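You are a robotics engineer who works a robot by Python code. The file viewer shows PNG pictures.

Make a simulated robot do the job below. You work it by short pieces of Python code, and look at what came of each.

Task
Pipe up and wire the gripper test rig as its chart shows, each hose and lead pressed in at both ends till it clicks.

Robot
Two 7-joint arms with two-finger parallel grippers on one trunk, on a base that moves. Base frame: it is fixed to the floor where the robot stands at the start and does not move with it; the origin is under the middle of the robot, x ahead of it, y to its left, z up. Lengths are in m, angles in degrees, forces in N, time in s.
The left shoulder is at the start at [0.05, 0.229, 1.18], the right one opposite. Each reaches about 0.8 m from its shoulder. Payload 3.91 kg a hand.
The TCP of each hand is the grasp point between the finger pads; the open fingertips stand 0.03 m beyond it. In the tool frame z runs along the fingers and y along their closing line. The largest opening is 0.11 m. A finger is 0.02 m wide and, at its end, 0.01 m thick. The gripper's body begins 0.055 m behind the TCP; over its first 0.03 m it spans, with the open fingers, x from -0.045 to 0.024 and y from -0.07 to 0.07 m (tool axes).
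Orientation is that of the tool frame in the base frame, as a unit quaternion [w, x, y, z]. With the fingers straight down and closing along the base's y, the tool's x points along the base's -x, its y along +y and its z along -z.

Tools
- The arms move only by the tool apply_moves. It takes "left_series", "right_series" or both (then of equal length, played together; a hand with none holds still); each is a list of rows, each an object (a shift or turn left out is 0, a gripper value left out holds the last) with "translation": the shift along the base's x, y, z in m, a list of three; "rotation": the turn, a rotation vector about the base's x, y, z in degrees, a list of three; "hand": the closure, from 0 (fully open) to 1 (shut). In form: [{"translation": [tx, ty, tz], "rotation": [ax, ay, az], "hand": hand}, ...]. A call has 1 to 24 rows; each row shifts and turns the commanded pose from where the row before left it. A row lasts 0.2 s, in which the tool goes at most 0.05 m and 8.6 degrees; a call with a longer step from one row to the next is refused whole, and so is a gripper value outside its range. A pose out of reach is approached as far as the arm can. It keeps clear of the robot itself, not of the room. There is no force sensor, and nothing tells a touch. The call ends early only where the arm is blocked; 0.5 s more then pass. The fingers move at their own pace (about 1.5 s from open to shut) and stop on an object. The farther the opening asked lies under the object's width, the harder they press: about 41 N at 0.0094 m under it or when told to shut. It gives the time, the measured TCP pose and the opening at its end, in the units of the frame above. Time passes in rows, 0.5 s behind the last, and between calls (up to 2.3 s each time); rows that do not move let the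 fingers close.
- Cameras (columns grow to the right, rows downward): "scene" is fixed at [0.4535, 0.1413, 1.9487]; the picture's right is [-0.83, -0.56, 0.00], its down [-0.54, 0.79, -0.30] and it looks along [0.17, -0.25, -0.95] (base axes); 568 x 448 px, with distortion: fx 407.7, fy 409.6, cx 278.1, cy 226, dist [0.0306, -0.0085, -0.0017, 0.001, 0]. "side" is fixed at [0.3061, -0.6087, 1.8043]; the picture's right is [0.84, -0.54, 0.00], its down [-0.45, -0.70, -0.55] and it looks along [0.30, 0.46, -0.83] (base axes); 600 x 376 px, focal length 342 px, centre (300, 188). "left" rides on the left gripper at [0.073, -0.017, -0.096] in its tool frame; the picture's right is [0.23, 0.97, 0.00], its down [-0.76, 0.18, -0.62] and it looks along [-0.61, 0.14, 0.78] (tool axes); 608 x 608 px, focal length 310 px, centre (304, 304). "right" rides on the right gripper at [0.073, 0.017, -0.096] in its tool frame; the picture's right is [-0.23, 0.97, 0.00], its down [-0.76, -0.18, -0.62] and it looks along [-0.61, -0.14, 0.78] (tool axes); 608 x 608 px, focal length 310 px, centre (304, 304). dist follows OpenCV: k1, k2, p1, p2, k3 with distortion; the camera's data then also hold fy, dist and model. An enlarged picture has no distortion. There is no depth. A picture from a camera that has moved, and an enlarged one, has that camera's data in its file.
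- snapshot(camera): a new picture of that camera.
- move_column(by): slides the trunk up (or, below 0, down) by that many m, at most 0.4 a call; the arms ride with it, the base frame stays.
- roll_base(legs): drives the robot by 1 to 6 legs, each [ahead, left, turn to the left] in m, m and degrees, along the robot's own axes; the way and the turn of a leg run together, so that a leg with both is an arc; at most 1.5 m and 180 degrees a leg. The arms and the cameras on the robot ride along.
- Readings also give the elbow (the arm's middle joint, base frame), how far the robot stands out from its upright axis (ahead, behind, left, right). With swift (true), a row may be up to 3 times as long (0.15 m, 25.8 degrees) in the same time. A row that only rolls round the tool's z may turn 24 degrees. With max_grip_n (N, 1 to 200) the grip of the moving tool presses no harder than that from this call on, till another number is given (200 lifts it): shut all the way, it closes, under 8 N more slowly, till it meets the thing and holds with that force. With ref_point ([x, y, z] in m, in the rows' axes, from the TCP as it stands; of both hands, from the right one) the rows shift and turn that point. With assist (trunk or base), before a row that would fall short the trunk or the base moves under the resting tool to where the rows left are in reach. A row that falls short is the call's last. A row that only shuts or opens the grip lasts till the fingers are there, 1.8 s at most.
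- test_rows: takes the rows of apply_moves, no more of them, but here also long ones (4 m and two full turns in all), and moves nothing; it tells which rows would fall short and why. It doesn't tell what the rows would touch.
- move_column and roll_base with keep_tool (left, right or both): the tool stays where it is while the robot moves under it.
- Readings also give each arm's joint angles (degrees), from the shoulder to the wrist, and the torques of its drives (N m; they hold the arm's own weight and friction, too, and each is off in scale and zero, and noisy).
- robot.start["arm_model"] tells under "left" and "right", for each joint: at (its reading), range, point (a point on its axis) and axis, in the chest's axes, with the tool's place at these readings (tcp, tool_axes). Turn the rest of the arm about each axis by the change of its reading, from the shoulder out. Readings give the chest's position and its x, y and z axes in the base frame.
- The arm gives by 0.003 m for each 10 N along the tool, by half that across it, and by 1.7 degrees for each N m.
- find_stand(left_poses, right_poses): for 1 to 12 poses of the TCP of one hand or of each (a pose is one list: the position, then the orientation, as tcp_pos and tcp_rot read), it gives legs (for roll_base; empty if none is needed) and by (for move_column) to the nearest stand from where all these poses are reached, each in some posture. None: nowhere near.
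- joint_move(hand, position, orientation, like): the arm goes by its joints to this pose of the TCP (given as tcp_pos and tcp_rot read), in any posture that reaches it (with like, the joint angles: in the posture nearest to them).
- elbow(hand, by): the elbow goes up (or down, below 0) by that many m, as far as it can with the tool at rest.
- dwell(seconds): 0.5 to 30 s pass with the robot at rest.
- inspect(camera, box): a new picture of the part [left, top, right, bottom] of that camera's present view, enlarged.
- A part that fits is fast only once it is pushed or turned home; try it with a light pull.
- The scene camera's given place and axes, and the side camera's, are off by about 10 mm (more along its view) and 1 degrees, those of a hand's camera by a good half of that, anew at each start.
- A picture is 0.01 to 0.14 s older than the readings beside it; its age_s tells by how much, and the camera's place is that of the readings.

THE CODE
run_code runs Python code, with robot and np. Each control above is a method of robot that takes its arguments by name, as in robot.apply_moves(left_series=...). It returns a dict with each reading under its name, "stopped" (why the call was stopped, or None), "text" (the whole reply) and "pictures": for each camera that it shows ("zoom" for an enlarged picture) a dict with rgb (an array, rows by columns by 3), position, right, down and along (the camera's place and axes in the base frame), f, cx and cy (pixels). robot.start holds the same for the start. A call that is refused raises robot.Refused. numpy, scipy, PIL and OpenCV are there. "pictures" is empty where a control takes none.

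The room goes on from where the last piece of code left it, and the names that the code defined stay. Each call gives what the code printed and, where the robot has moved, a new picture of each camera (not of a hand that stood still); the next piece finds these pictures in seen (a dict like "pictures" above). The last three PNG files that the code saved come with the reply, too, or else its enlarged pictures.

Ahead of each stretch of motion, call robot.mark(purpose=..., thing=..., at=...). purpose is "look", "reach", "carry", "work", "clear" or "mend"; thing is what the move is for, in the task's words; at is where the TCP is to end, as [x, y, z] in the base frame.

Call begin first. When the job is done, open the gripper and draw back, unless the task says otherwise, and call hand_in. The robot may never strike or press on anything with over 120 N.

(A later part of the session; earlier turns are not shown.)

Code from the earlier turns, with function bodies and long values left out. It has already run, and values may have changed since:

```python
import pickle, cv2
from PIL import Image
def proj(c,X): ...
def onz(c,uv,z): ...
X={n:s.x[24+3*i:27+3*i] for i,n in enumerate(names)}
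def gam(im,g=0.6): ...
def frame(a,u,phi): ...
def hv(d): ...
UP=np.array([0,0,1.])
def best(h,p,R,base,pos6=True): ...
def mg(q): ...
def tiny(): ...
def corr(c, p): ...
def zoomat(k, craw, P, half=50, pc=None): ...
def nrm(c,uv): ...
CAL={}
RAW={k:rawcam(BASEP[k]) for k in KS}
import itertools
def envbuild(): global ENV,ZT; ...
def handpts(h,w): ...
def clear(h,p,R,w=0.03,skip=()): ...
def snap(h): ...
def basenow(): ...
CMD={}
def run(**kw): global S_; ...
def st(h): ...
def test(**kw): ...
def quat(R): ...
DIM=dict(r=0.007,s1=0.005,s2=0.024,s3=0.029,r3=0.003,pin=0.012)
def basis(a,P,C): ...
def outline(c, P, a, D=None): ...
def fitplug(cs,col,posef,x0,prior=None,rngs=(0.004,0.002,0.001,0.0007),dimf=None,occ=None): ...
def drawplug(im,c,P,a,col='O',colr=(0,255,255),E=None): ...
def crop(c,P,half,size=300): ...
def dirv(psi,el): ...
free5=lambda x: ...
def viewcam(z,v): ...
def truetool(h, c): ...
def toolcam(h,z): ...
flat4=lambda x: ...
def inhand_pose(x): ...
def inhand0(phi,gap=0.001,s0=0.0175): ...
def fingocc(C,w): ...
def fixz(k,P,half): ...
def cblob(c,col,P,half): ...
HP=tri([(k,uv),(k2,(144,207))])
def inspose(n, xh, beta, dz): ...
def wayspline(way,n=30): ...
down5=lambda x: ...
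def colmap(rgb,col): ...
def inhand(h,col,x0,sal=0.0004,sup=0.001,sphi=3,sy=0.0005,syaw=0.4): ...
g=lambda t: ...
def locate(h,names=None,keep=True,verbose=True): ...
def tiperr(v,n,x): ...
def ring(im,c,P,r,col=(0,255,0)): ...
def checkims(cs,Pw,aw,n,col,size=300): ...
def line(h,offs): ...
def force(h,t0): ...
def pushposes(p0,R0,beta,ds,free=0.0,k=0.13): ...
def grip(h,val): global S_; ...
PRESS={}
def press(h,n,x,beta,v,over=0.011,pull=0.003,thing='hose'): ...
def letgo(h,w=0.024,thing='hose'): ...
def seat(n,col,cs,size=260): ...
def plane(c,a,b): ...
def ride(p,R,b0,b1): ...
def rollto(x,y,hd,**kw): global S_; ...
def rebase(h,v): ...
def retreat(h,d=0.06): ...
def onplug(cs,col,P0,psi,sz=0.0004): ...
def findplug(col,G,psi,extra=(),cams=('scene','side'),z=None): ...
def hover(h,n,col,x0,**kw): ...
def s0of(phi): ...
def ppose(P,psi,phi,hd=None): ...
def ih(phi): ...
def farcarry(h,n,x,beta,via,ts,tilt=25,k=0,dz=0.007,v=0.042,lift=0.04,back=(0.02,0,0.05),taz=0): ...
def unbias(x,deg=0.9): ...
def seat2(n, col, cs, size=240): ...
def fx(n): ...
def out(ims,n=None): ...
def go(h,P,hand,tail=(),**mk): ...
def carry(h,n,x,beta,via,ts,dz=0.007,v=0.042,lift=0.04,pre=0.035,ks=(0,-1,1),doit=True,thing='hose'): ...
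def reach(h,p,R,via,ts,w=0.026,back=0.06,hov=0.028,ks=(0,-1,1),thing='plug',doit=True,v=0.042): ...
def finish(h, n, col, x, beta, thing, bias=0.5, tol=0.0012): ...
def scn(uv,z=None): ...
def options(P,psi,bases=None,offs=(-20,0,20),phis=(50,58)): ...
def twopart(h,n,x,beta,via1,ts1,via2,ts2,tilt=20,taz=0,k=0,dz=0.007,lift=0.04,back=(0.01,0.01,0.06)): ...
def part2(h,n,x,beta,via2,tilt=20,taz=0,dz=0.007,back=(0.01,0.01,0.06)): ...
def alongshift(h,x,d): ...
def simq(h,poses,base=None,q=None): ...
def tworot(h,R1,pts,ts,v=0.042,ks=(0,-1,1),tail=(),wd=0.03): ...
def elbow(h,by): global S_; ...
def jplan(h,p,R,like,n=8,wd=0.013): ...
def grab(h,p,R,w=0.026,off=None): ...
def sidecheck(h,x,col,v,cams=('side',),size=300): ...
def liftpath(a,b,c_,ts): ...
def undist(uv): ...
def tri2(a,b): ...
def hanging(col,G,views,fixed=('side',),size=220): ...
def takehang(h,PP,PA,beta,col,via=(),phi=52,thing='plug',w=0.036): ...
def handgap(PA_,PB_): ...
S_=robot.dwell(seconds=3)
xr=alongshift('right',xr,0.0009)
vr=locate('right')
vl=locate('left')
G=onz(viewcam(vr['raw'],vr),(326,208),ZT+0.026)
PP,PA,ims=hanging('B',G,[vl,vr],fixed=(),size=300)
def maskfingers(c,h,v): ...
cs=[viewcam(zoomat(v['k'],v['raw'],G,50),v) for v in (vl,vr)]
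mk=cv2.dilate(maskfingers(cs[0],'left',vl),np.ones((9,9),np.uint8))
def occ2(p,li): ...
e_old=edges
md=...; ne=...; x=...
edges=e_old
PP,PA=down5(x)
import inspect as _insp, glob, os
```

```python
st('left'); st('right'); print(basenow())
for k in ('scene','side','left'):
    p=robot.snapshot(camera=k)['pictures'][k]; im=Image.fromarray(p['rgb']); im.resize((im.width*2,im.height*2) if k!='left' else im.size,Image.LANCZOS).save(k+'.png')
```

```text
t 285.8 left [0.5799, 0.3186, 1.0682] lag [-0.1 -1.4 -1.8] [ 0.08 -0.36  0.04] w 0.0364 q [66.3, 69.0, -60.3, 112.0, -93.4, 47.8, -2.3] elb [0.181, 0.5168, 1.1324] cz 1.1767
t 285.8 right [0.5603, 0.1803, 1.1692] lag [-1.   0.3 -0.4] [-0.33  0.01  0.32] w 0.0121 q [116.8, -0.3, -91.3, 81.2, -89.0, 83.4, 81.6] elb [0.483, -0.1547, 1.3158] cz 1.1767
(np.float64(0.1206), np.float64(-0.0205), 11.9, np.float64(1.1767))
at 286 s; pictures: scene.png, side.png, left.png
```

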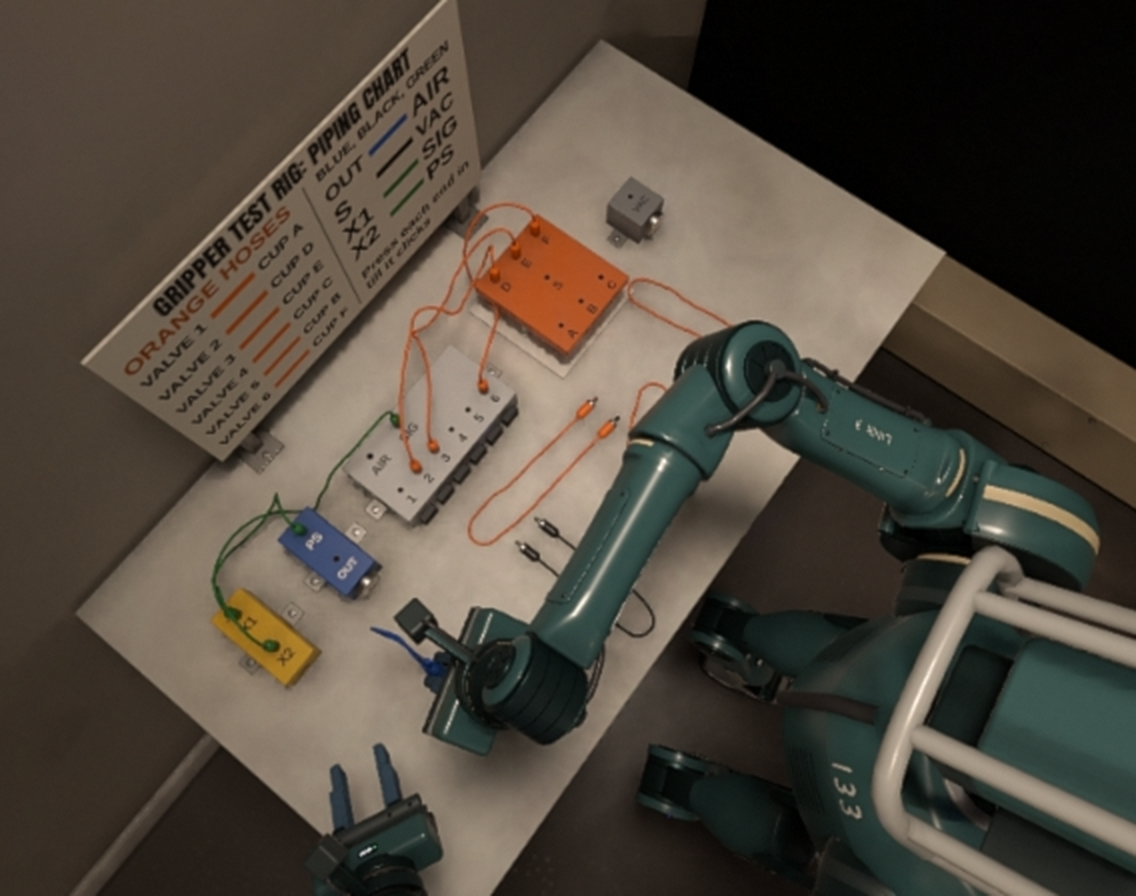

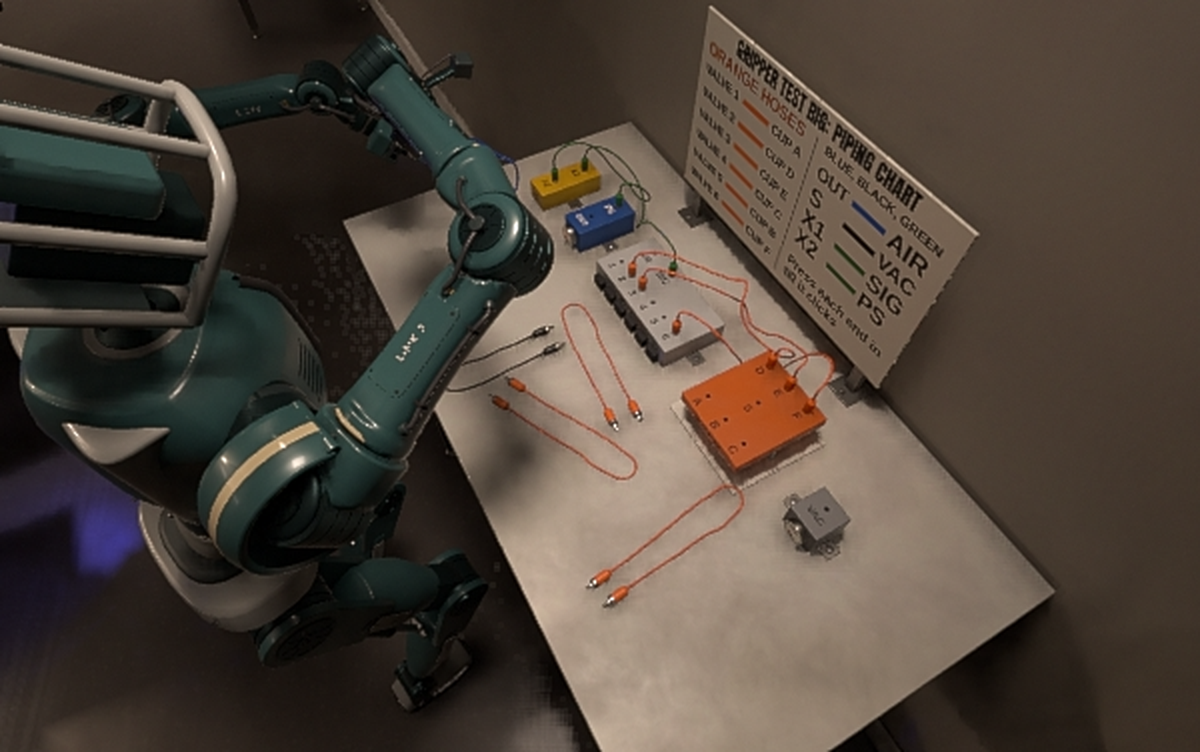

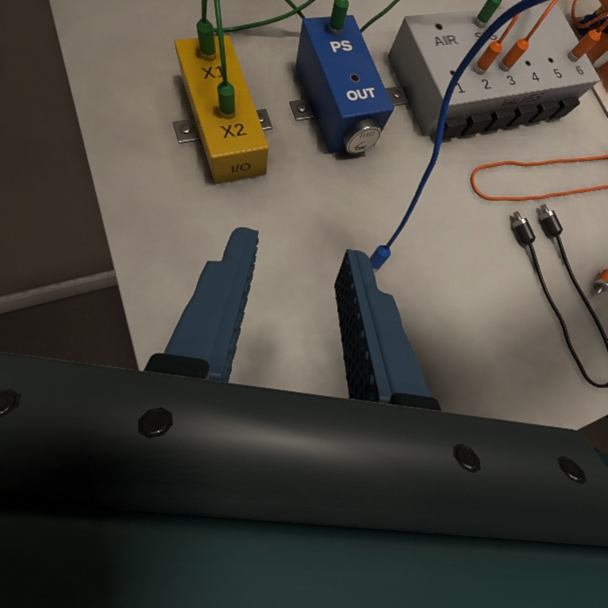

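```python
rebase('left',vl); rebase('right',vr)
for phi in (46,52):
    u=hv(150); u=u-(u@PA)*PA; u/=np.linalg.norm(u); R=frame(PA,u,phi); p=PP-PA*0.0195-R@[0,0,0.019]; pre=p+u*0.04+UP*0.006
    P=tworot('left',R,[pre+u*0.04+UP*0.04,pre],[1,1],tail=[(p,R)],wd=0.036,v=0.035)
    print(phi,p,u,clear('left',p,R,0.036),handgap(P+[(p,R)],[CMD['right']]))
print(CMD['left'][0],CMD['right'][0],xr)
```

```text
tau 3 score 7 left 8 rows; min margin [ 96.  65.  71.  23.  45.  45. 150.] end [  69.   42.  -76.  105. -119.   66.   20.] {'fing': ('table', 13, 7), 'body': ('table', 73, 7), 'cam': ('table', 154, 7), 'wrist': ('table', 113, 7)}
elbow low [0.3068 0.4503 1.0956]
46 [0.6085 0.202  0.944 ] [-0.8439  0.4613  0.2738] {'fing': ('table', 13), 'body': ('table', 73), 'cam': ('table', 154), 'wrist': ('table', 113)} 0.005
tau 3 score 7 left 8 rows; min margin [ 99.  68.  70.  21.  41.  52. 149.] end [  67.   45.  -77.  108. -123.   59.   21.] {'fing': ('table', 12, 7), 'body': ('table', 65, 7), 'cam': ('table', 154, 7), 'wrist': ('table', 102, 7)}
elbow low [0.2911 0.4603 1.0913]
52 [0.6071 0.203  0.9429] [-0.8439  0.4613  0.2738] {'fing': ('table', 12), 'body': ('table', 65), 'cam': ('table', 154), 'wrist': ('table', 102)} 0.014
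[0.5793 0.3192 1.0679] [0.5603 0.1796 1.1696] [-0.0085  0.0001  0.039   0.0797  0.0011]
at 286 s; pictures: none, as the robot has not moved
```

```python
from scipy.spatial import cKDTree
cL=viewcam(snap('left'),vl); 
def rays(c,pts): 
    d=np.array([c['R'].T@np.r_[nrm(c,p),1] for p in pts]); return d/np.linalg.norm(d,axis=1)[:,None]
def bluepts(c,thr=0.6):
    a=c['rgb'].astype(float); r,g,b=a[...,0],a[...,1],a[...,2]; m=((b-r)/(r+b+20)>0.3)&((b-g)/(g+b+20)>0.18); return m
G=np.array([0.64,0.19,1.05])
zs=corr(zoomat('scene',RAW['scene'],G,60),CAL['scene']); zd=corr(zoomat('side',RAW['side'],G,70),CAL['side'])
# voxel carving with the left and scene views
g=np.array(np.meshgrid(np.arange(0.55,0.72,0.003),np.arange(0.13,0.26,0.003),np.arange(0.93,1.2,0.003))).reshape(3,-1).T
def hit(c,dil):
    m=cv2.dilate(bluepts(c).astype(np.uint8),np.ones((dil,dil),np.uint8)); uv=proj(c,g).round().astype(int); H,W=m.shape; ok=(uv[:,0]>=0)&(uv[:,0]<W)&(uv[:,1]>=0)&(uv[:,1]<H)
    o=np.zeros(len(g),bool); o[ok]=m[uv[ok,1],uv[ok,0]]>0; return o
HP=g[hit(cL,3)&hit(zs,5)]
for z in np.arange(0.93,1.2,0.02):
    q=HP[(HP[:,2]>=z)&(HP[:,2]<z+0.02)]
    if len(q): print(round(z,2),q.mean(0),q.std(0),len(q))
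out([cv2.resize(zs['rgb'],(500,394)),cv2.resize(zd['rgb'],(500,394))])
for b in (120,135,150):
  for phi in (52,58):
    u=hv(b); u=u-(u@PA)*PA; u/=np.linalg.norm(u); R=frame(PA,u,phi); p=PP-PA*0.0195-R@[0,0,0.019]; pre=p+u*0.04+UP*0.006
    A=np.concatenate([handpts('left',0.036)[k] for k in('body','cam','wrist')])
    print(b,phi,mg(best('left',p,R,basenow())),[handgap([(a,R)],[CMD['right']]) for a in (pre+u*0.04+UP*0.04,pre,p)],'hose',cKDTree(HP).query(p+A@R.T)[0].min().round(3))
```

```text
Traceback (most recent call last):
  File "code123", line 14, in <module>
    HP=g[hit(cL,3)&hit(zs,5)]
         ~~~^^^^^^
  File "code123", line 12, in hit
    m=cv2.dilate(bluepts(c).astype(np.uint8),np.ones((dil,dil),np.uint8)); uv=proj(c,g).round().astype(int); H,W=m.shape; ok=(uv[:,0]>=0)&(uv[:,0]<W)&(uv[:,1]>=0)&(uv[:,1]<H)
                 ~~~~~~~^^^
  File "code123", line 6, in bluepts
    a=c['rgb'].astype(float); r,g,b=a[...,0],a[...,1],a[...,2]; m=((b-r)/(r+b+20)>0.3)&((b-g)/(g+b+20)>0.18); return m
      ~^^^^^^^
KeyError: 'rgb'
at 286 s; pictures: 1009_zoom.png, 1010_zoom.png
```

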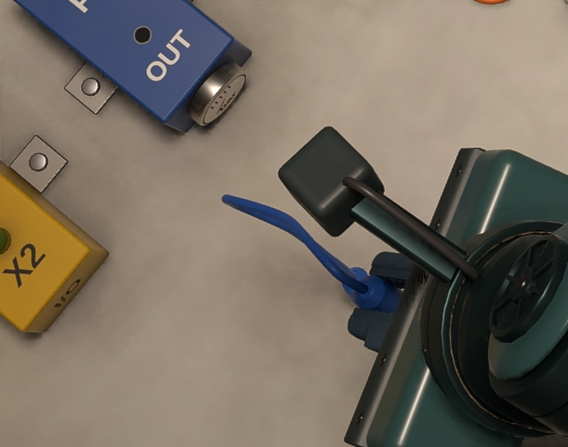

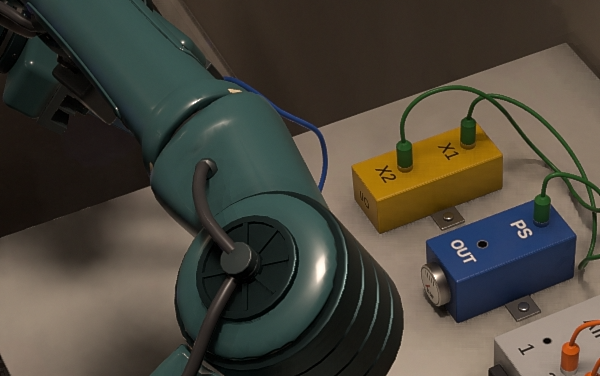

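```python
cL['rgb']=robot.snapshot(camera='left')['pictures']['left']['rgb']
HP=g[hit(cL,3)&hit(zs,5)]
for z in np.arange(0.93,1.2,0.02):
    q=HP[(HP[:,2]>=z)&(HP[:,2]<z+0.02)]
    if len(q): print(round(z,2),q.mean(0),q.std(0),len(q))
for b in (120,135,150):
  for phi in (52,58):
    u=hv(b); u=u-(u@PA)*PA; u/=np.linalg.norm(u); R=frame(PA,u,phi); p=PP-PA*0.0195-R@[0,0,0.019]; pre=p+u*0.04+UP*0.006
    A=np.concatenate([handpts('left',0.036)[k] for k in('body','cam','wrist')])
    print(b,phi,mg(best('left',p,R,basenow())),[handgap([(a,R)],[CMD['right']]) for a in (pre+u*0.04+UP*0.04,pre,p)],'hose',cKDTree(HP).query(p+A@R.T)[0].min().round(3))
tiny()
```

```text
0.93 [0.6172 0.1995 0.9367] [0.0043 0.0035 0.0056] 96
0.95 [0.623  0.1974 0.9604] [0.0027 0.0026 0.0059] 23
0.97 [0.6291 0.195  0.9795] [0.0036 0.0027 0.0055] 28
0.99 [0.6381 0.1915 0.9998] [0.004  0.0027 0.0062] 30
1.01 [0.6482 0.1895 1.0215] [0.0039 0.0024 0.006 ] 37
1.03 [0.6571 0.1912 1.0381] [0.0042 0.0018 0.0047] 34
1.05 [0.6649 0.1928 1.0581] [0.0018 0.0008 0.0059] 13
1.07 [0.6645 0.193  1.0792] [0.0017 0.     0.0064] 11
1.09 [0.6597 0.1917 1.095 ] [0.0015 0.0015 0.0023] 7
120 52  54 [np.float64(0.058), np.float64(0.059), np.float64(0.068)] hose 0.014
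120 58  53 [np.float64(0.068), np.float64(0.067), np.float64(0.069)] hose 0.029
135 52  43 [np.float64(0.037), np.float64(0.042), np.float64(0.048)] hose 0.022
135 58  42 [np.float64(0.049), np.float64(0.048), np.float64(0.059)] hose 0.037
150 52  36 [np.float64(0.017), np.float64(0.029), np.float64(0.038)] hose 0.03
150 58  33 [np.float64(0.029), np.float64(0.031), np.float64(0.05)] hose 0.041
at 286 s; pictures: t.png
```

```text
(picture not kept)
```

```python
xl0=takehang('left',PP,PA,137,'B',phi=55,thing='free plug of the blue hose')
xl,im=inhand('left','B',xl0,sal=0.0008,sup=0.003,sphi=4)
vl=locate('left'); tp,tR=vl['tool']; P,a=inhand_pose(xl); print('collar',tp+tR@P,'tip above table mm',((tp+tR@(P+a*0.0115))[2]-ZT)*1e3, tR@a)
out([im])
```

```text
tau 10 score 7 left 8 rows; min margin [104.  69.  78.  30.  57.  56. 166.] end [  62.   46.  -69.  102. -107.   56.   -4.] {'fing': ('table', 14, 7), 'body': ('table', 63, 7), 'cam': ('table', 153, 7), 'wrist': ('table', 97, 7)}
elbow low [0.2786 0.4628 1.0763]
test: every row is in reach
t 287.6 left [0.5818, 0.2331, 0.9606] lag [1.3 0.7 0.7] [-0.1   0.15  0.01] w 0.0364 q [64.9, 53.9, -70.7, 107.8, -101.8, 54.7, -4.9] elb [0.247, 0.4883, 1.0974] cz 1.177
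left sees  | cost 0.0 sd [0.9 0.9 0.9] true-cmd [0.51 0.28 0.34] [-0.27  0.21 -0.  ]
t 289.9 left [0.6095, 0.2078, 0.943] lag [0.8 1.5 0.5] [-0.2   0.19 -0.03] w 0.0124 q [64.6, 46.6, -72.1, 101.8, -105.4, 53.9, -3.6] elb [0.28, 0.4647, 1.0847] cz 1.177
inhand phi 54.7 yaw 0.0  tip shift mm along 0.03 up -0.75 y 0.21 [15] 0.26
left sees  | cost 0.0 sd [0.9 0.9 0.9] true-cmd [ 0.56  0.31 -1.26] [-0.21  0.26  0.04]
collar [0.6143 0.2021 0.9074] tip above table mm -1.7934216288497673 [-0.1997  0.1975 -0.9598]
at 290 s; pictures: scene, left, side, a.png
```

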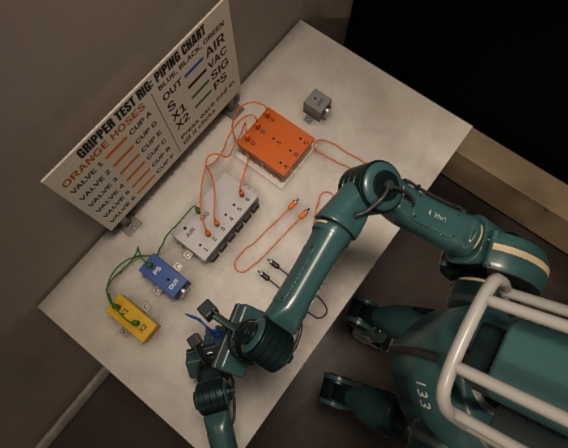

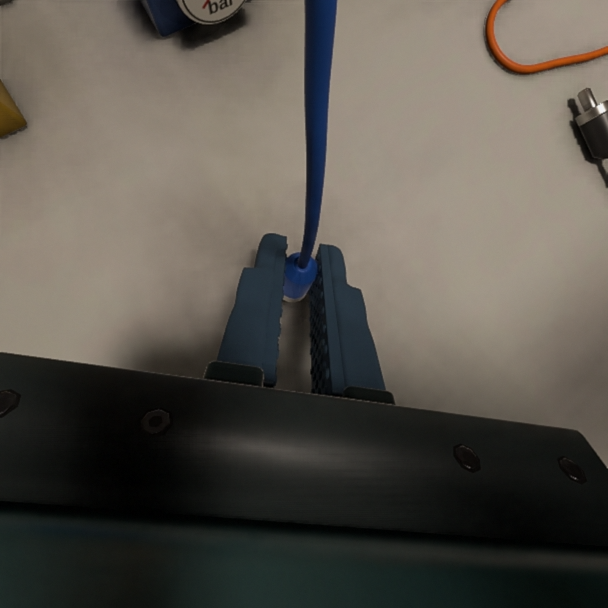

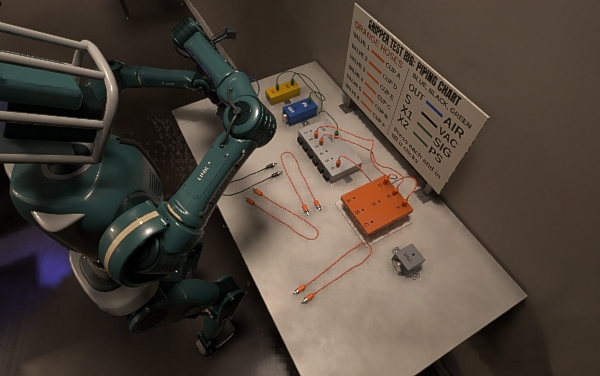

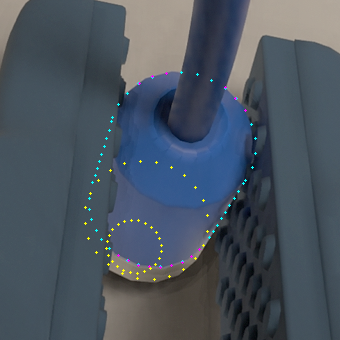

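```python
xl=unbias(alongshift('left',xl,-0.0008),0.3); xr_=unbias(xr,0.6)
print(CMD['right'][1]@inhand_pose(xr)[1], CMD['right'][1][:,2])
for bl in (135,145,155):
    pl,Rl=inspose('OUT',xl,bl,0); print('L',bl,mg(best('left',pl,Rl,basenow())),clear('left',pl,Rl,0.024))
for br in (165,170,175,180):
    pr,Rr=inspose('AIR',xr_,br,0); print('R',br,mg(best('right',pr,Rr,basenow())),clear('right',pr,Rr,0.024),[handgap([inspose('OUT',xl,bl,0)],[(pr,Rr)]) for bl in(135,145,155)])
```

```text
[-0.3299 -0.0118 -0.944 ] [ 0.4186  0.1855 -0.889 ]
L 135  47 {'fing': ('blue', 4), 'body': ('plugX2', 29), 'cam': ('plugX2', 107), 'wrist': ('plugX2', 60)}
L 145  49 {'fing': ('blue', 4), 'body': ('plugX2', 38), 'cam': ('plugX2', 116), 'wrist': ('plugX2', 75)}
L 155  49 {'fing': ('blue', 4), 'body': ('blue', 51), 'cam': ('plugX2', 124), 'wrist': ('yellow', 91)}
R 165  28 {'fing': ('plug2', 2), 'body': ('plug2', 21), 'cam': ('plug2', 100), 'wrist': ('plug2', 72)} [np.float64(0.043), np.float64(0.039), np.float64(0.028)]
R 170  31 {'fing': ('plug2', 3), 'body': ('plug2', 19), 'cam': ('plug2', 100), 'wrist': ('plug2', 70)} [np.float64(0.048), np.float64(0.042), np.float64(0.029)]
R 175  33 {'fing': ('plug2', 5), 'body': ('plug2', 18), 'cam': ('plug2', 100), 'wrist': ('plug2', 69)} [np.float64(0.055), np.float64(0.048), np.float64(0.035)]
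R 180  35 {'fing': ('valves', 5), 'body': ('plug3', 16), 'cam': ('plug2', 99), 'wrist': ('plug3', 66)} [np.float64(0.062), np.float64(0.056), np.float64(0.044)]
at 290 s; pictures: none, as the robot has not moved
```

```python
def carve(cs,maskf,lo,hi,step=0.003,dil=5):
    g=np.array(np.meshgrid(*[np.arange(a,b,step) for a,b in zip(lo,hi)])).reshape(3,-1).T; keep=np.ones(len(g),bool)
    for c in cs:
        m=cv2.dilate(maskf(c['rgb']).astype(np.uint8),np.ones((dil,dil),np.uint8)); uv=proj(c,g).round().astype(int); H,W=m.shape; ok=(uv[:,0]>=0)&(uv[:,0]<W)&(uv[:,1]>=0)&(uv[:,1]<H)
        o=np.zeros(len(g),bool); o[ok]=m[uv[ok,1],uv[ok,0]]>0; keep&=o
    return g[keep]
def omask(rgb): a=rgb.astype(float); r,g,b=a[...,0],a[...,1],a[...,2]; return (r-g)/(r+g+20)>0.22
G=np.array([0.80,-0.03,1.0]); cs=[fixz('scene',G,60),fixz('side',G,60)]
HO=carve(cs,omask,(0.74,-0.12,0.975),(0.9,0.04,1.12),dil=3); print(len(HO))
for y in np.arange(0.02,-0.1,-0.015):
    q=HO[(HO[:,1]<=y)&(HO[:,1]>y-0.015)]
    if len(q): print(round(y,3),q.min(0),q.max(0))
A={k:v for k,v in handpts('right',0.024).items()}; T=cKDTree(HO)
for br in (150,155,160,165,170):
    pr,Rr=inspose('AIR',xr_,br,0); print('R',br,mg(best('right',pr,Rr,basenow())),{k:int(T.query(pr+v@Rr.T)[0].min()*1e3) for k,v in A.items()},[float(handgap([inspose('OUT',xl,bl,0)],[(pr,Rr)])) for bl in(135,145)])
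out([cv2.resize(c['rgb'],(500,int(500*c['rgb'].shape[0]/c['rgb'].shape[1])))[:310] for c in cs])
```

```text
1053
0.02 [0.761 0.006 0.975] [0.782 0.015 0.999]
0.005 [ 0.749 -0.009  0.99 ] [0.8   0.003 1.011]
-0.01 [ 0.746 -0.024  0.975] [ 0.815 -0.012  1.035]
-0.025 [ 0.761 -0.039  0.975] [ 0.827 -0.027  1.047]
-0.04 [ 0.77  -0.054  0.99 ] [ 0.836 -0.042  1.053]
-0.055 [ 0.782 -0.069  0.99 ] [ 0.848 -0.057  1.053]
-0.07 [ 0.794 -0.084  0.987] [ 0.857 -0.072  1.05 ]
-0.085 [ 0.809 -0.099  0.984] [ 0.863 -0.087  1.041]
-0.1 [ 0.74  -0.114  0.975] [ 0.869 -0.102  1.089]
R 150  17 {'fing': 15, 'body': 21, 'cam': 68, 'wrist': 66} [0.031, 0.02]
R 155  21 {'fing': 12, 'body': 16, 'cam': 65, 'wrist': 59} [0.036, 0.028]
R 160  25 {'fing': 10, 'body': 10, 'cam': 63, 'wrist': 52} [0.038, 0.035]
R 165  28 {'fing': 6, 'body': 4, 'cam': 60, 'wrist': 46} [0.043, 0.039]
R 170  31 {'fing': 3, 'body': 1, 'cam': 58, 'wrist': 39} [0.048, 0.042]
at 290 s; pictures: a.png
```

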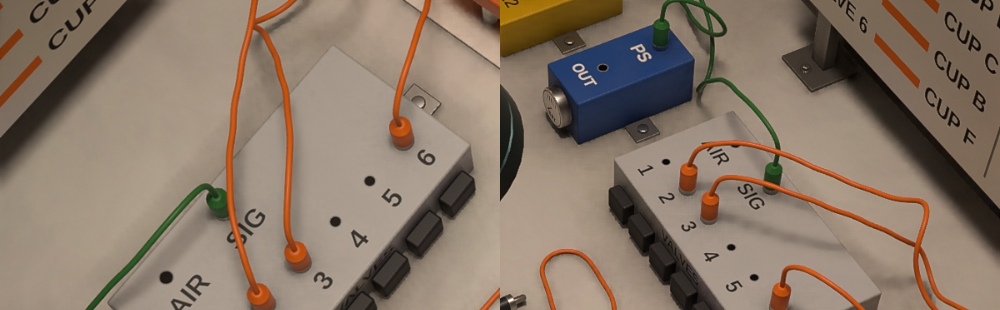

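```python
BL,BR=140,160
pl,Rl=inspose('OUT',xl,BL,DIM['pin']+0.008); pr,Rr=inspose('AIR',xr_,BR,DIM['pin']+0.008)
p0=CMD['left'][0]
PLf=tworot('left',Rl,[p0+[0.005,0,0.04],np.array([0.68,0.2,1.025]),pl+UP*0.035,pl],[0.05,0.5,1,1],v=0.03,wd=0.013)
PRt=tworot('right',Rr,[np.array([0.66,0.09,1.15]),np.array([0.77,0.045,1.10]),pr+UP*0.04,pr],[0.3,0.7,1,1],v=0.038,wd=0.013)
n=max(len(PLf),len(PRt)); top=lambda P,x:[p+R@(inhand_pose(x)[0]-inhand_pose(x)[1]*0.029) for p,R in P+[P[-1]]*(n-len(P))]
print(np.round(np.linalg.norm(np.array(top(PLf,xl))-np.array(top(PRt,xr_)),axis=1),3), handgap(PLf,PRt))
if handgap(PLf,PRt)>0.02 and test(left=PLf,right=PRt):
    robot.mark(purpose='carry',thing='blue hose to OUT and AIR',at=pr.tolist()); run(left=(PLf,1.0),right=(PRt,1.0)); st('left'); st('right')
    vl=locate('left'); vr=locate('right')
    xl2,im1=inhand('left','B',xl,sphi=2); xr2,im2=inhand('right','B',xr,sphi=2)
    tiperr(vl,'OUT',xl); tiperr(vr,'AIR',xr_)
    out([im1,im2]+sidecheck('left',xl,'B',vl,size=340)+sidecheck('right',xr_,'B',vr,size=340))
```

```text
tau -3 score 10 left 10 rows; min margin [ 98.  47.  75.  41.  59.  58. 149.] end [ 70.  24. -65.  65. -95.  44. -23.] {'fing': ('table', 22, 0), 'body': ('plugX2', 44, 9), 'cam': ('plugX2', 128, 9), 'wrist': ('plugX2', 81, 9)}
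elbow low [0.3705 0.3755 1.0832]
tau 26 score 12 right 12 rows; min margin [51. 24. 34. 50. 43. 34. 78.] end [  94.    1. -111.   52. -121.   73.   94.] {'fing': ('plug2', 17, 11), 'body': ('plug2', 38, 11), 'cam': ('plug2', 119, 11), 'wrist': ('plug2', 87, 11)}
elbow low [ 0.5176 -0.1587  1.1934]
[0.217 0.194 0.172 0.161 0.155 0.151 0.145 0.139 0.141 0.139 0.137 0.137] 0.036
test: every row is in reach
t 292.7 left [0.7702, 0.1695, 0.9995] lag [-0.1 -0.6  1.7] [ 0.16  0.07 -0.11] w 0.0124 q [69.4, 22.8, -64.0, 64.4, -95.7, 44.7, -23.7] elb [0.3724, 0.3747, 1.0812] cz 1.177
t 292.7 right [0.8108, 0.0388, 0.997] lag [ 0.3 -0.6  0.7] [-0.24 -0.    0.  ] w 0.0121 q [96.0, 0.4, -115.2, 51.7, -117.5, 71.3, 94.4] elb [0.5169, -0.1525, 1.203] cz 1.177
left sees AIR | cost 0.5 sd [0.51 0.58 0.84] true-cmd [-0.53  0.16  1.28] [ 0.25  0.22 -0.06]
right sees 5 | cost 0.0 sd [0.67 0.41 0.72] true-cmd [-0.43  0.34 -0.97] [-0.16 -0.07 -0.12]
inhand phi 54.2 yaw 0.1  tip shift mm along 0.01 up -0.44 y 0.01 [13] 0.23
inhand phi 47.2 yaw -0.3  tip shift mm along -0.04 up 0.63 y -0.65 [18] 0.62
 tip-port mm [-0.69  0.32  9.19] lean deg [-0.22  0.25]
 tip-port mm [-0.39  0.17  7.08] lean deg [ 0.07 -0.16]
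side px per mm along [-0.   5.3] tip px [169. 231.]
side px per mm along [-0.5  5. ] tip px [164. 227.]
at 293 s; pictures: scene, right, left, side, a.png
```

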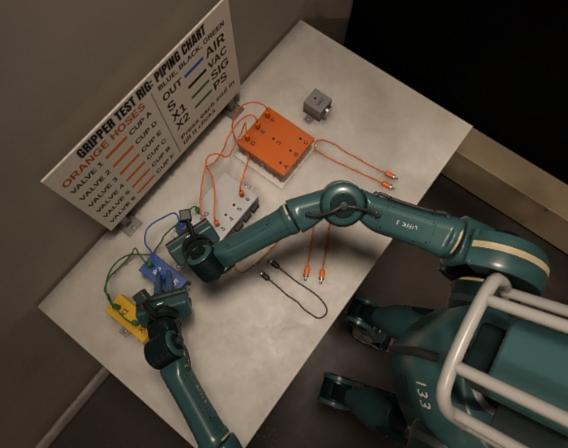

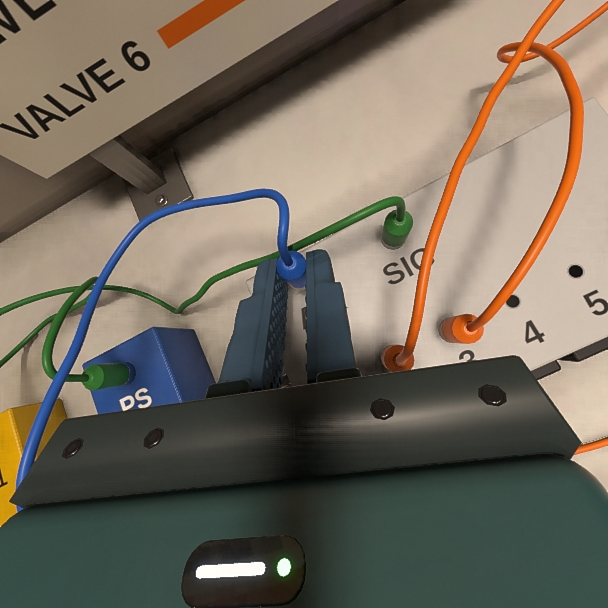

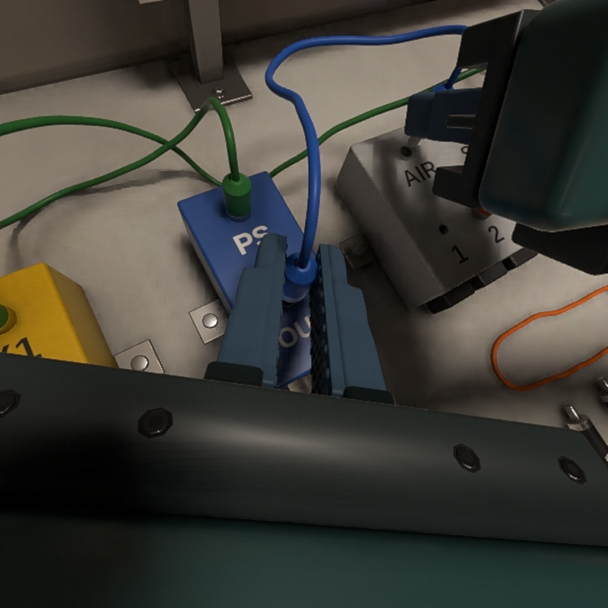

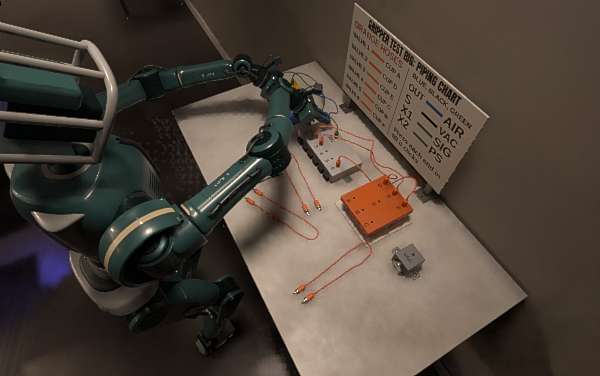

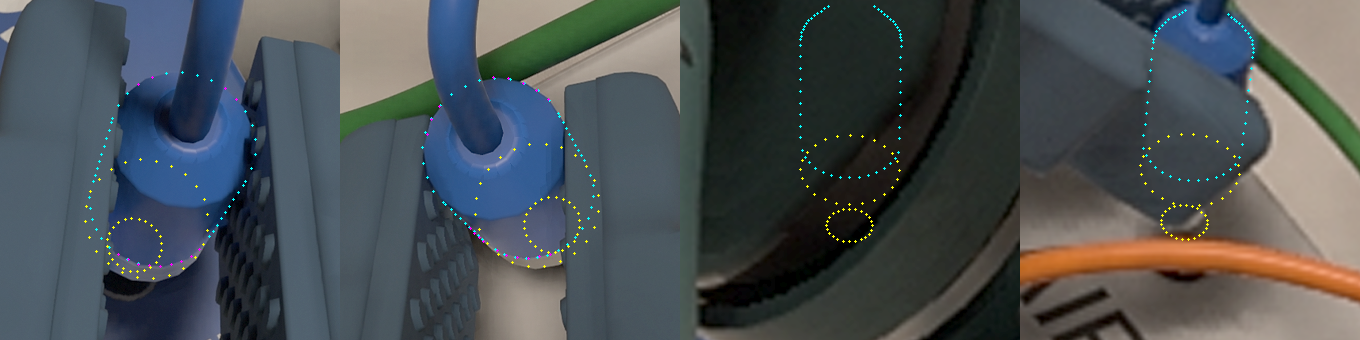

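```python
e,Pw,aw=tiperr(vr,'AIR',xr_)
zl=viewcam(zoomat('left',vl['raw'],X['AIR']+UP*0.012,50),vl)
ims=checkims([zl,fixz('side',X['AIR'],50)],Pw,aw,'AIR','B',size=420)
k=crop(zl,Pw+aw*0.004,0.022,420); ims.append(gam(k['rgb'],0.6))
e,Pl,al=tiperr(vl,'OUT',xl)
zl2=viewcam(zoomat('left',vl['raw'],X['OUT'],50),vl)
ims+=checkims([zl2,fixz('scene',X['OUT'],47)],Pl,al,'OUT','B',size=420)
ims.append(gam(crop(fixz('scene',X['OUT'],47),Pl+al*0.004,0.022,420)['rgb'],0.6))
out(ims,3)
```

```text
tip-port mm [-0.39  0.17  7.08] lean deg [ 0.07 -0.16]
 tip-port mm [-0.69  0.32  9.19] lean deg [-0.22  0.25]
at 293 s; pictures: a.png
```

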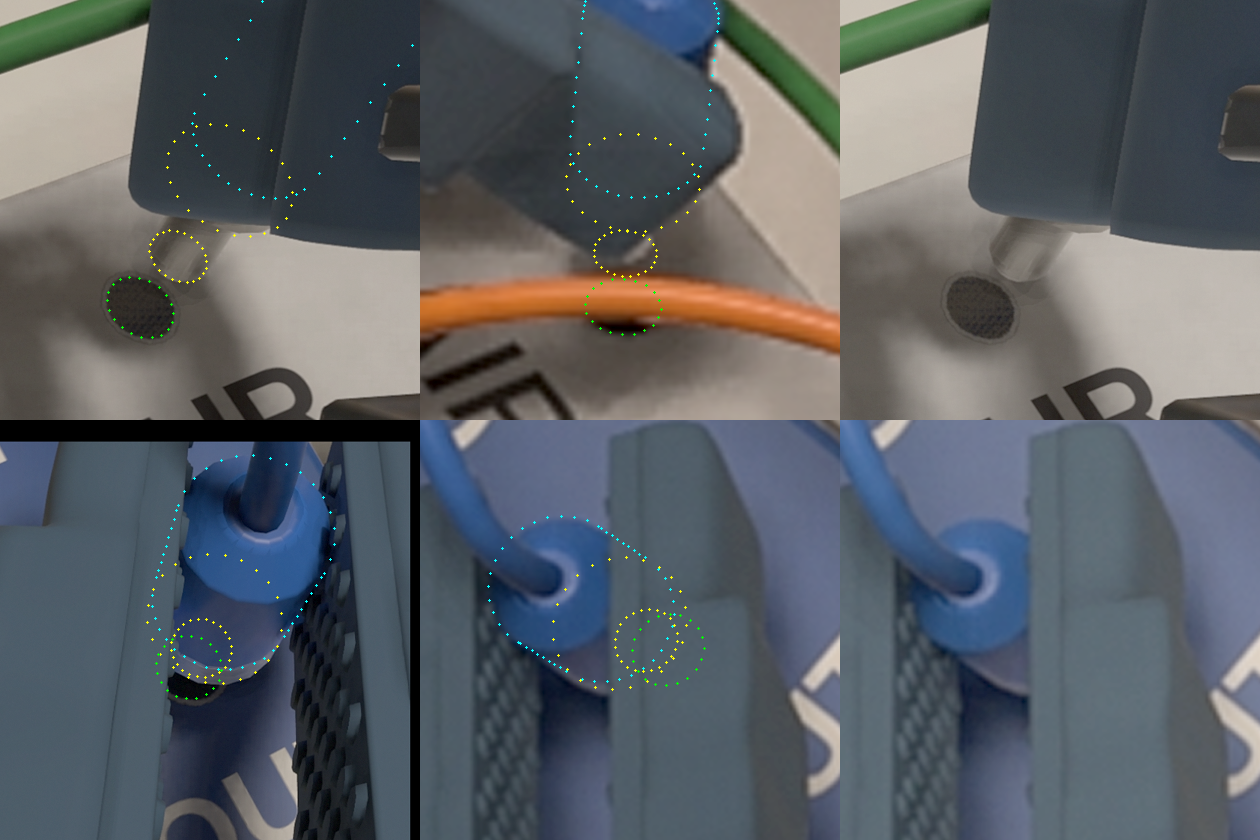

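```python
okr=press('right','AIR',xr_,BR,vr,over=0.012,thing='blue hose')
if okr: okl=press('left','OUT',xl,BL,locate('left'),over=0.012,thing='blue hose')
v=locate('left',verbose=False); ims=[gam(crop(viewcam(zoomat('left',v['raw'],X[n]+UP*0.008,50),v),X[n]+UP*0.008,0.022,380)['rgb'],0.6) for n in('AIR','OUT')]
out(ims)
```

```text
tip-port mm [-0.39  0.17  7.08] lean deg [ 0.07 -0.16]
pressed F [-0.9 -3.6 16.4] give [-1.  -0.1 12.3] [] tip-port mm [ -0.5   -0.38 -10.25] lean deg [ 0.19 -0.04]
pulled  F [-0.1 -2.4 -7.6] give [ 0.3 -1.3 -5.2] tip-port mm [  0.36  -1.53 -11.7 ] lean deg [-0.38 -0.14]
HOLDS
left sees  | cost 0.0 sd [0.9 0.9 0.9] true-cmd [ 1.34  0.14 -0.28] [ 0.09  0.28 -0.19]
 tip-port mm [1.11 0.16 7.65] lean deg [-0.28  0.09]
pressed F [-4.6  0.6 22.1] give [ 1.1 -0.2 10.8] [] tip-port mm [  0.25  -0.31 -12.26] lean deg [0.31 0.1 ]
pulled  F [ 7.6 -2.4 -3.6] give [ 0.8 -1.  -3.7] tip-port mm [ -0.17  -1.27 -12.54] lean deg [ 0.13 -0.16]
HOLDS
at 299 s; pictures: scene, right, left, side, a.png
```

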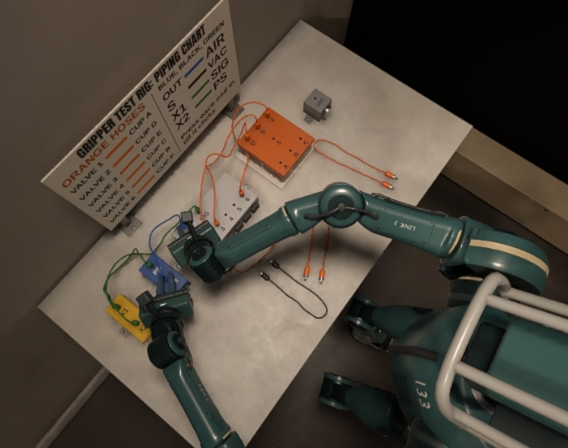

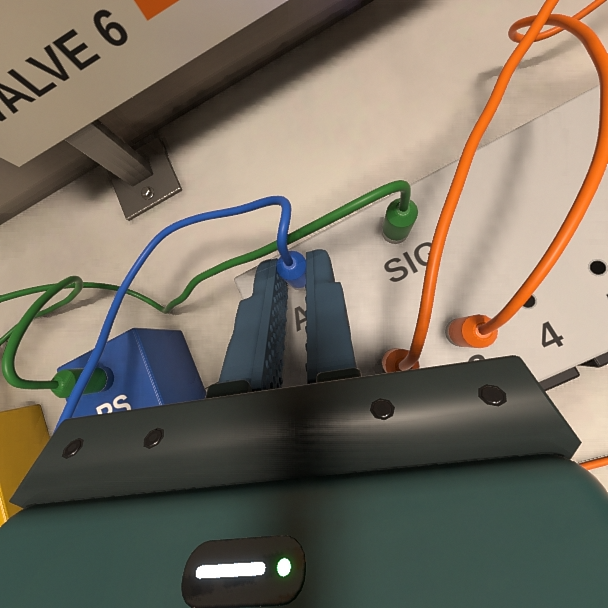

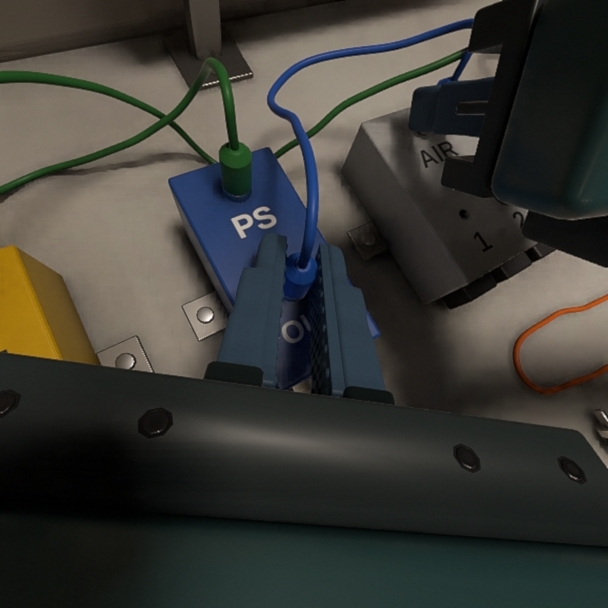

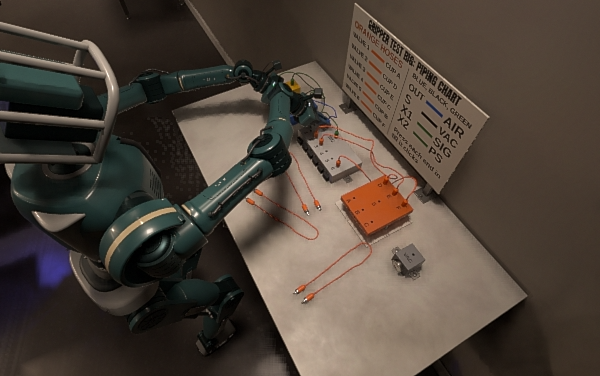

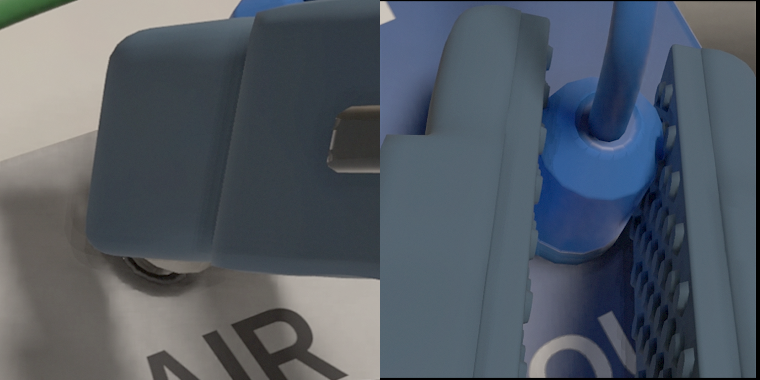

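```python
v=locate('left'); zl=viewcam(zoomat('left',v['raw'],X['AIR']+UP*0.004,50),v); zs=fixz('side',X['AIR'],50)
ims=[]
for dz in (0,0.004):
    ims+=checkims([zl,zs],X['AIR']+UP*dz,-UP,'AIR','B',size=420)
ims+= [gam(crop(c,X['AIR'],0.012,420)['rgb'],0.5) for c in (zl,zs)]
x2,im=inhand('right','B',xr,sal=0.002,sphi=2); st('right'); print(PRESS['right']['p0'],CMD['right'][0])
out([ims[0],ims[2],ims[4],ims[1],ims[3],cv2.resize(im,(420,420))],3)
```

```text
left sees  | cost 0.0 sd [0.9 0.9 0.9] true-cmd [ 0.83 -1.01 -3.69] [0.06 0.12 0.06]
inhand phi 47.9 yaw -0.7  tip shift mm along 1.89 up 0.43 y -1.09 [21] 0.88
t 299.1 right [0.8112, 0.0382, 0.9786] lag [ 0.3 -1.  -3.4] [-0.23  0.22  0.22] w 0.0121 q [94.5, 0.3, -115.7, 51.4, -118.7, 70.4, 95.3] elb [0.5164, -0.1539, 1.1904] cz 1.1762
[0.8109 0.0392 0.979 ] [0.8109 0.0392 0.982 ]
at 299 s; pictures: a.png
```

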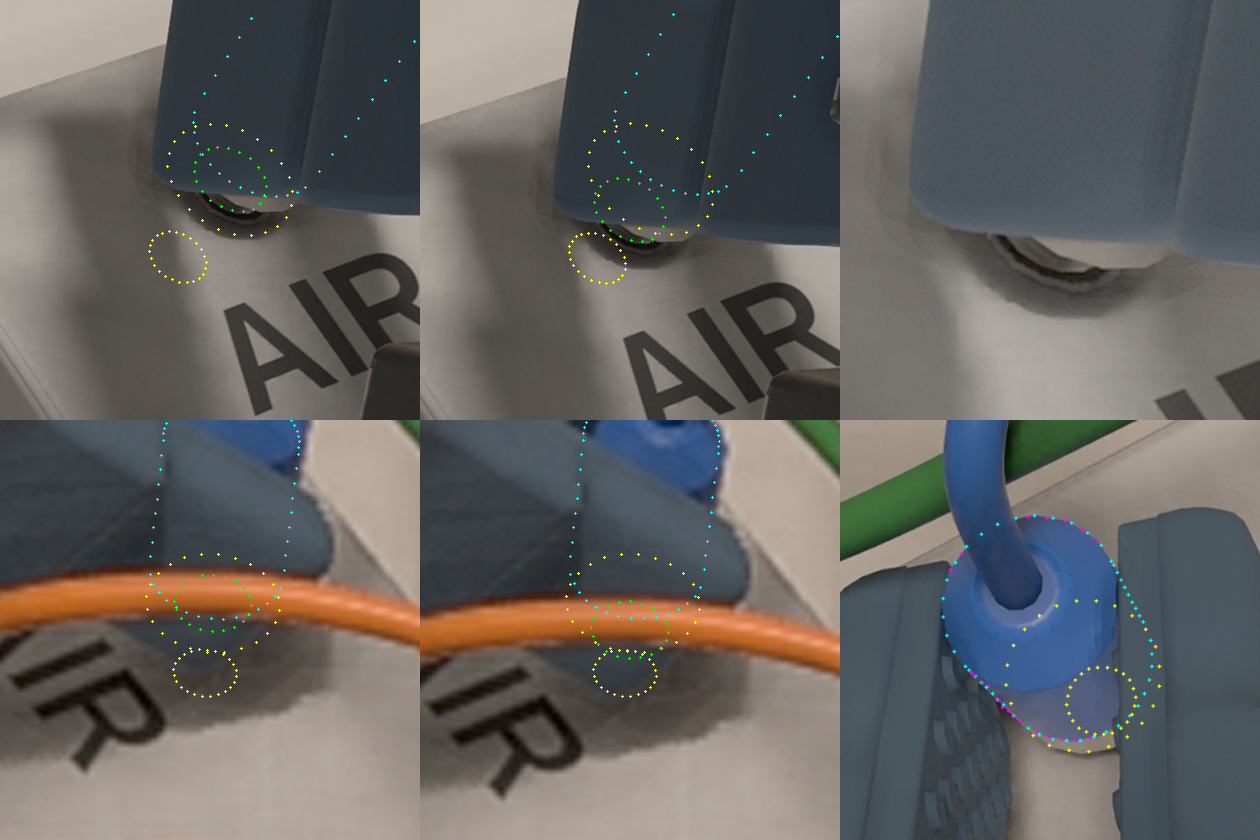

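```python
ims=[]
for n,col in (('AIR','B'),('SIG','G')):
    c=fixz('side',X[n]+UP*0.02,50); k=crop(c,X[n]+UP*0.02,0.018,420); ims+=[drawplug(gam(k['rgb'],0.7).copy(),k,X[n],-UP,col)]
    print(n,'px/mm',proj(k,X[n]+UP*0.021)-proj(k,X[n]+UP*0.02))
v=locate('right'); 
for n,col in (('SIG','G'),):
    c=viewcam(zoomat('right',v['raw'],X[n]+UP*0.01,50),v); k=crop(c,X[n]+UP*0.01,0.018,420); ims+=[drawplug(gam(k['rgb'],0.7).copy(),k,X[n],-UP,col)]
tiperr(v,'AIR',xr_)
out(ims)
```

```text
AIR px/mm [ 0.9322 -8.2734]
SIG px/mm [ 1.1804 -7.968 ]
right sees  | cost 0.0 sd [0.9 0.9 0.9] true-cmd [ 1.29  0.2  -1.72] [-0.14  0.35  0.02]
 tip-port mm [ 1.66 -0.16 -8.04] lean deg [-0.04 -0.25]
at 299 s; pictures: a.png
```

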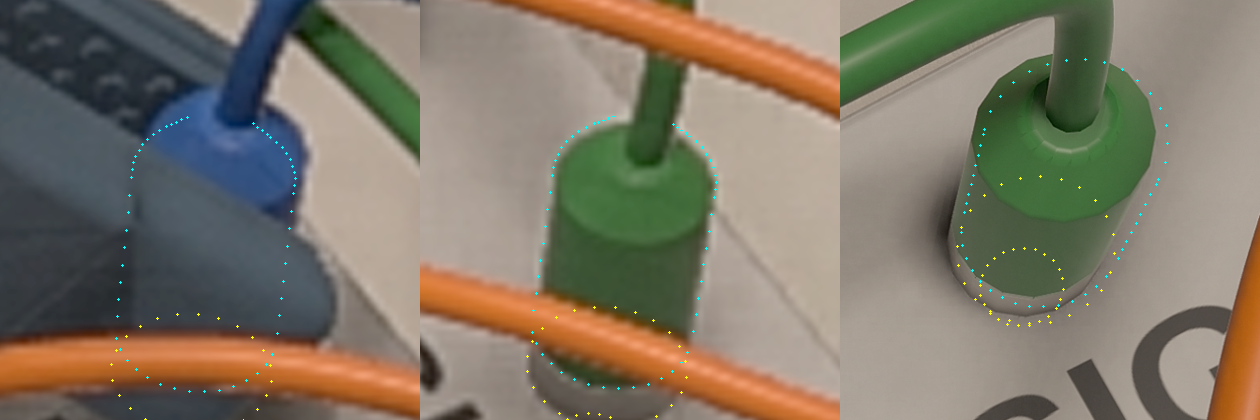

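```python
def sideseat(n,col,size=360):
    k=crop(fixz('side',X[n]+UP*0.02,50),X[n]+UP*0.02,0.018,size); return drawplug(gam(k['rgb'],0.7).copy(),k,X[n],-UP,col)
d=PRESS['right']; p0=d['p0']-UP*0.0025; R=d['R']
robot.mark(purpose='work',thing='blue hose into AIR',at=p0.tolist())
run(right=(pushposes(p0,R,BR,(-0.001,0.004,0.008,0.012,0.015,0.0175,0.0175),k=0.11),1.0)); print(force('right',d['t0'])); st('right')
v=locate('left'); zl=viewcam(zoomat('left',v['raw'],X['AIR']+UP*0.004,50),v)
out([sideseat('AIR','B',420),gam(crop(zl,X['AIR'],0.012,420)['rgb'],0.5)])
```

```text
[-8.4 -6.9 26. ]
t 300.6 right [0.8112, 0.038, 0.9761] lag [ 0.3 -1.2 17.1] [-0.75 -1.98 -0.42] w 0.0121 q [93.3, -0.4, -115.5, 49.4, -119.0, 70.1, 95.2] elb [0.5175, -0.1511, 1.1889] cz 1.176
left sees  | cost 0.0 sd [0.9 0.9 0.9] true-cmd [ 1.89 -1.58 -3.77] [-0.01 -0.45  0.26]
at 301 s; pictures: scene, right, side, a.png
```

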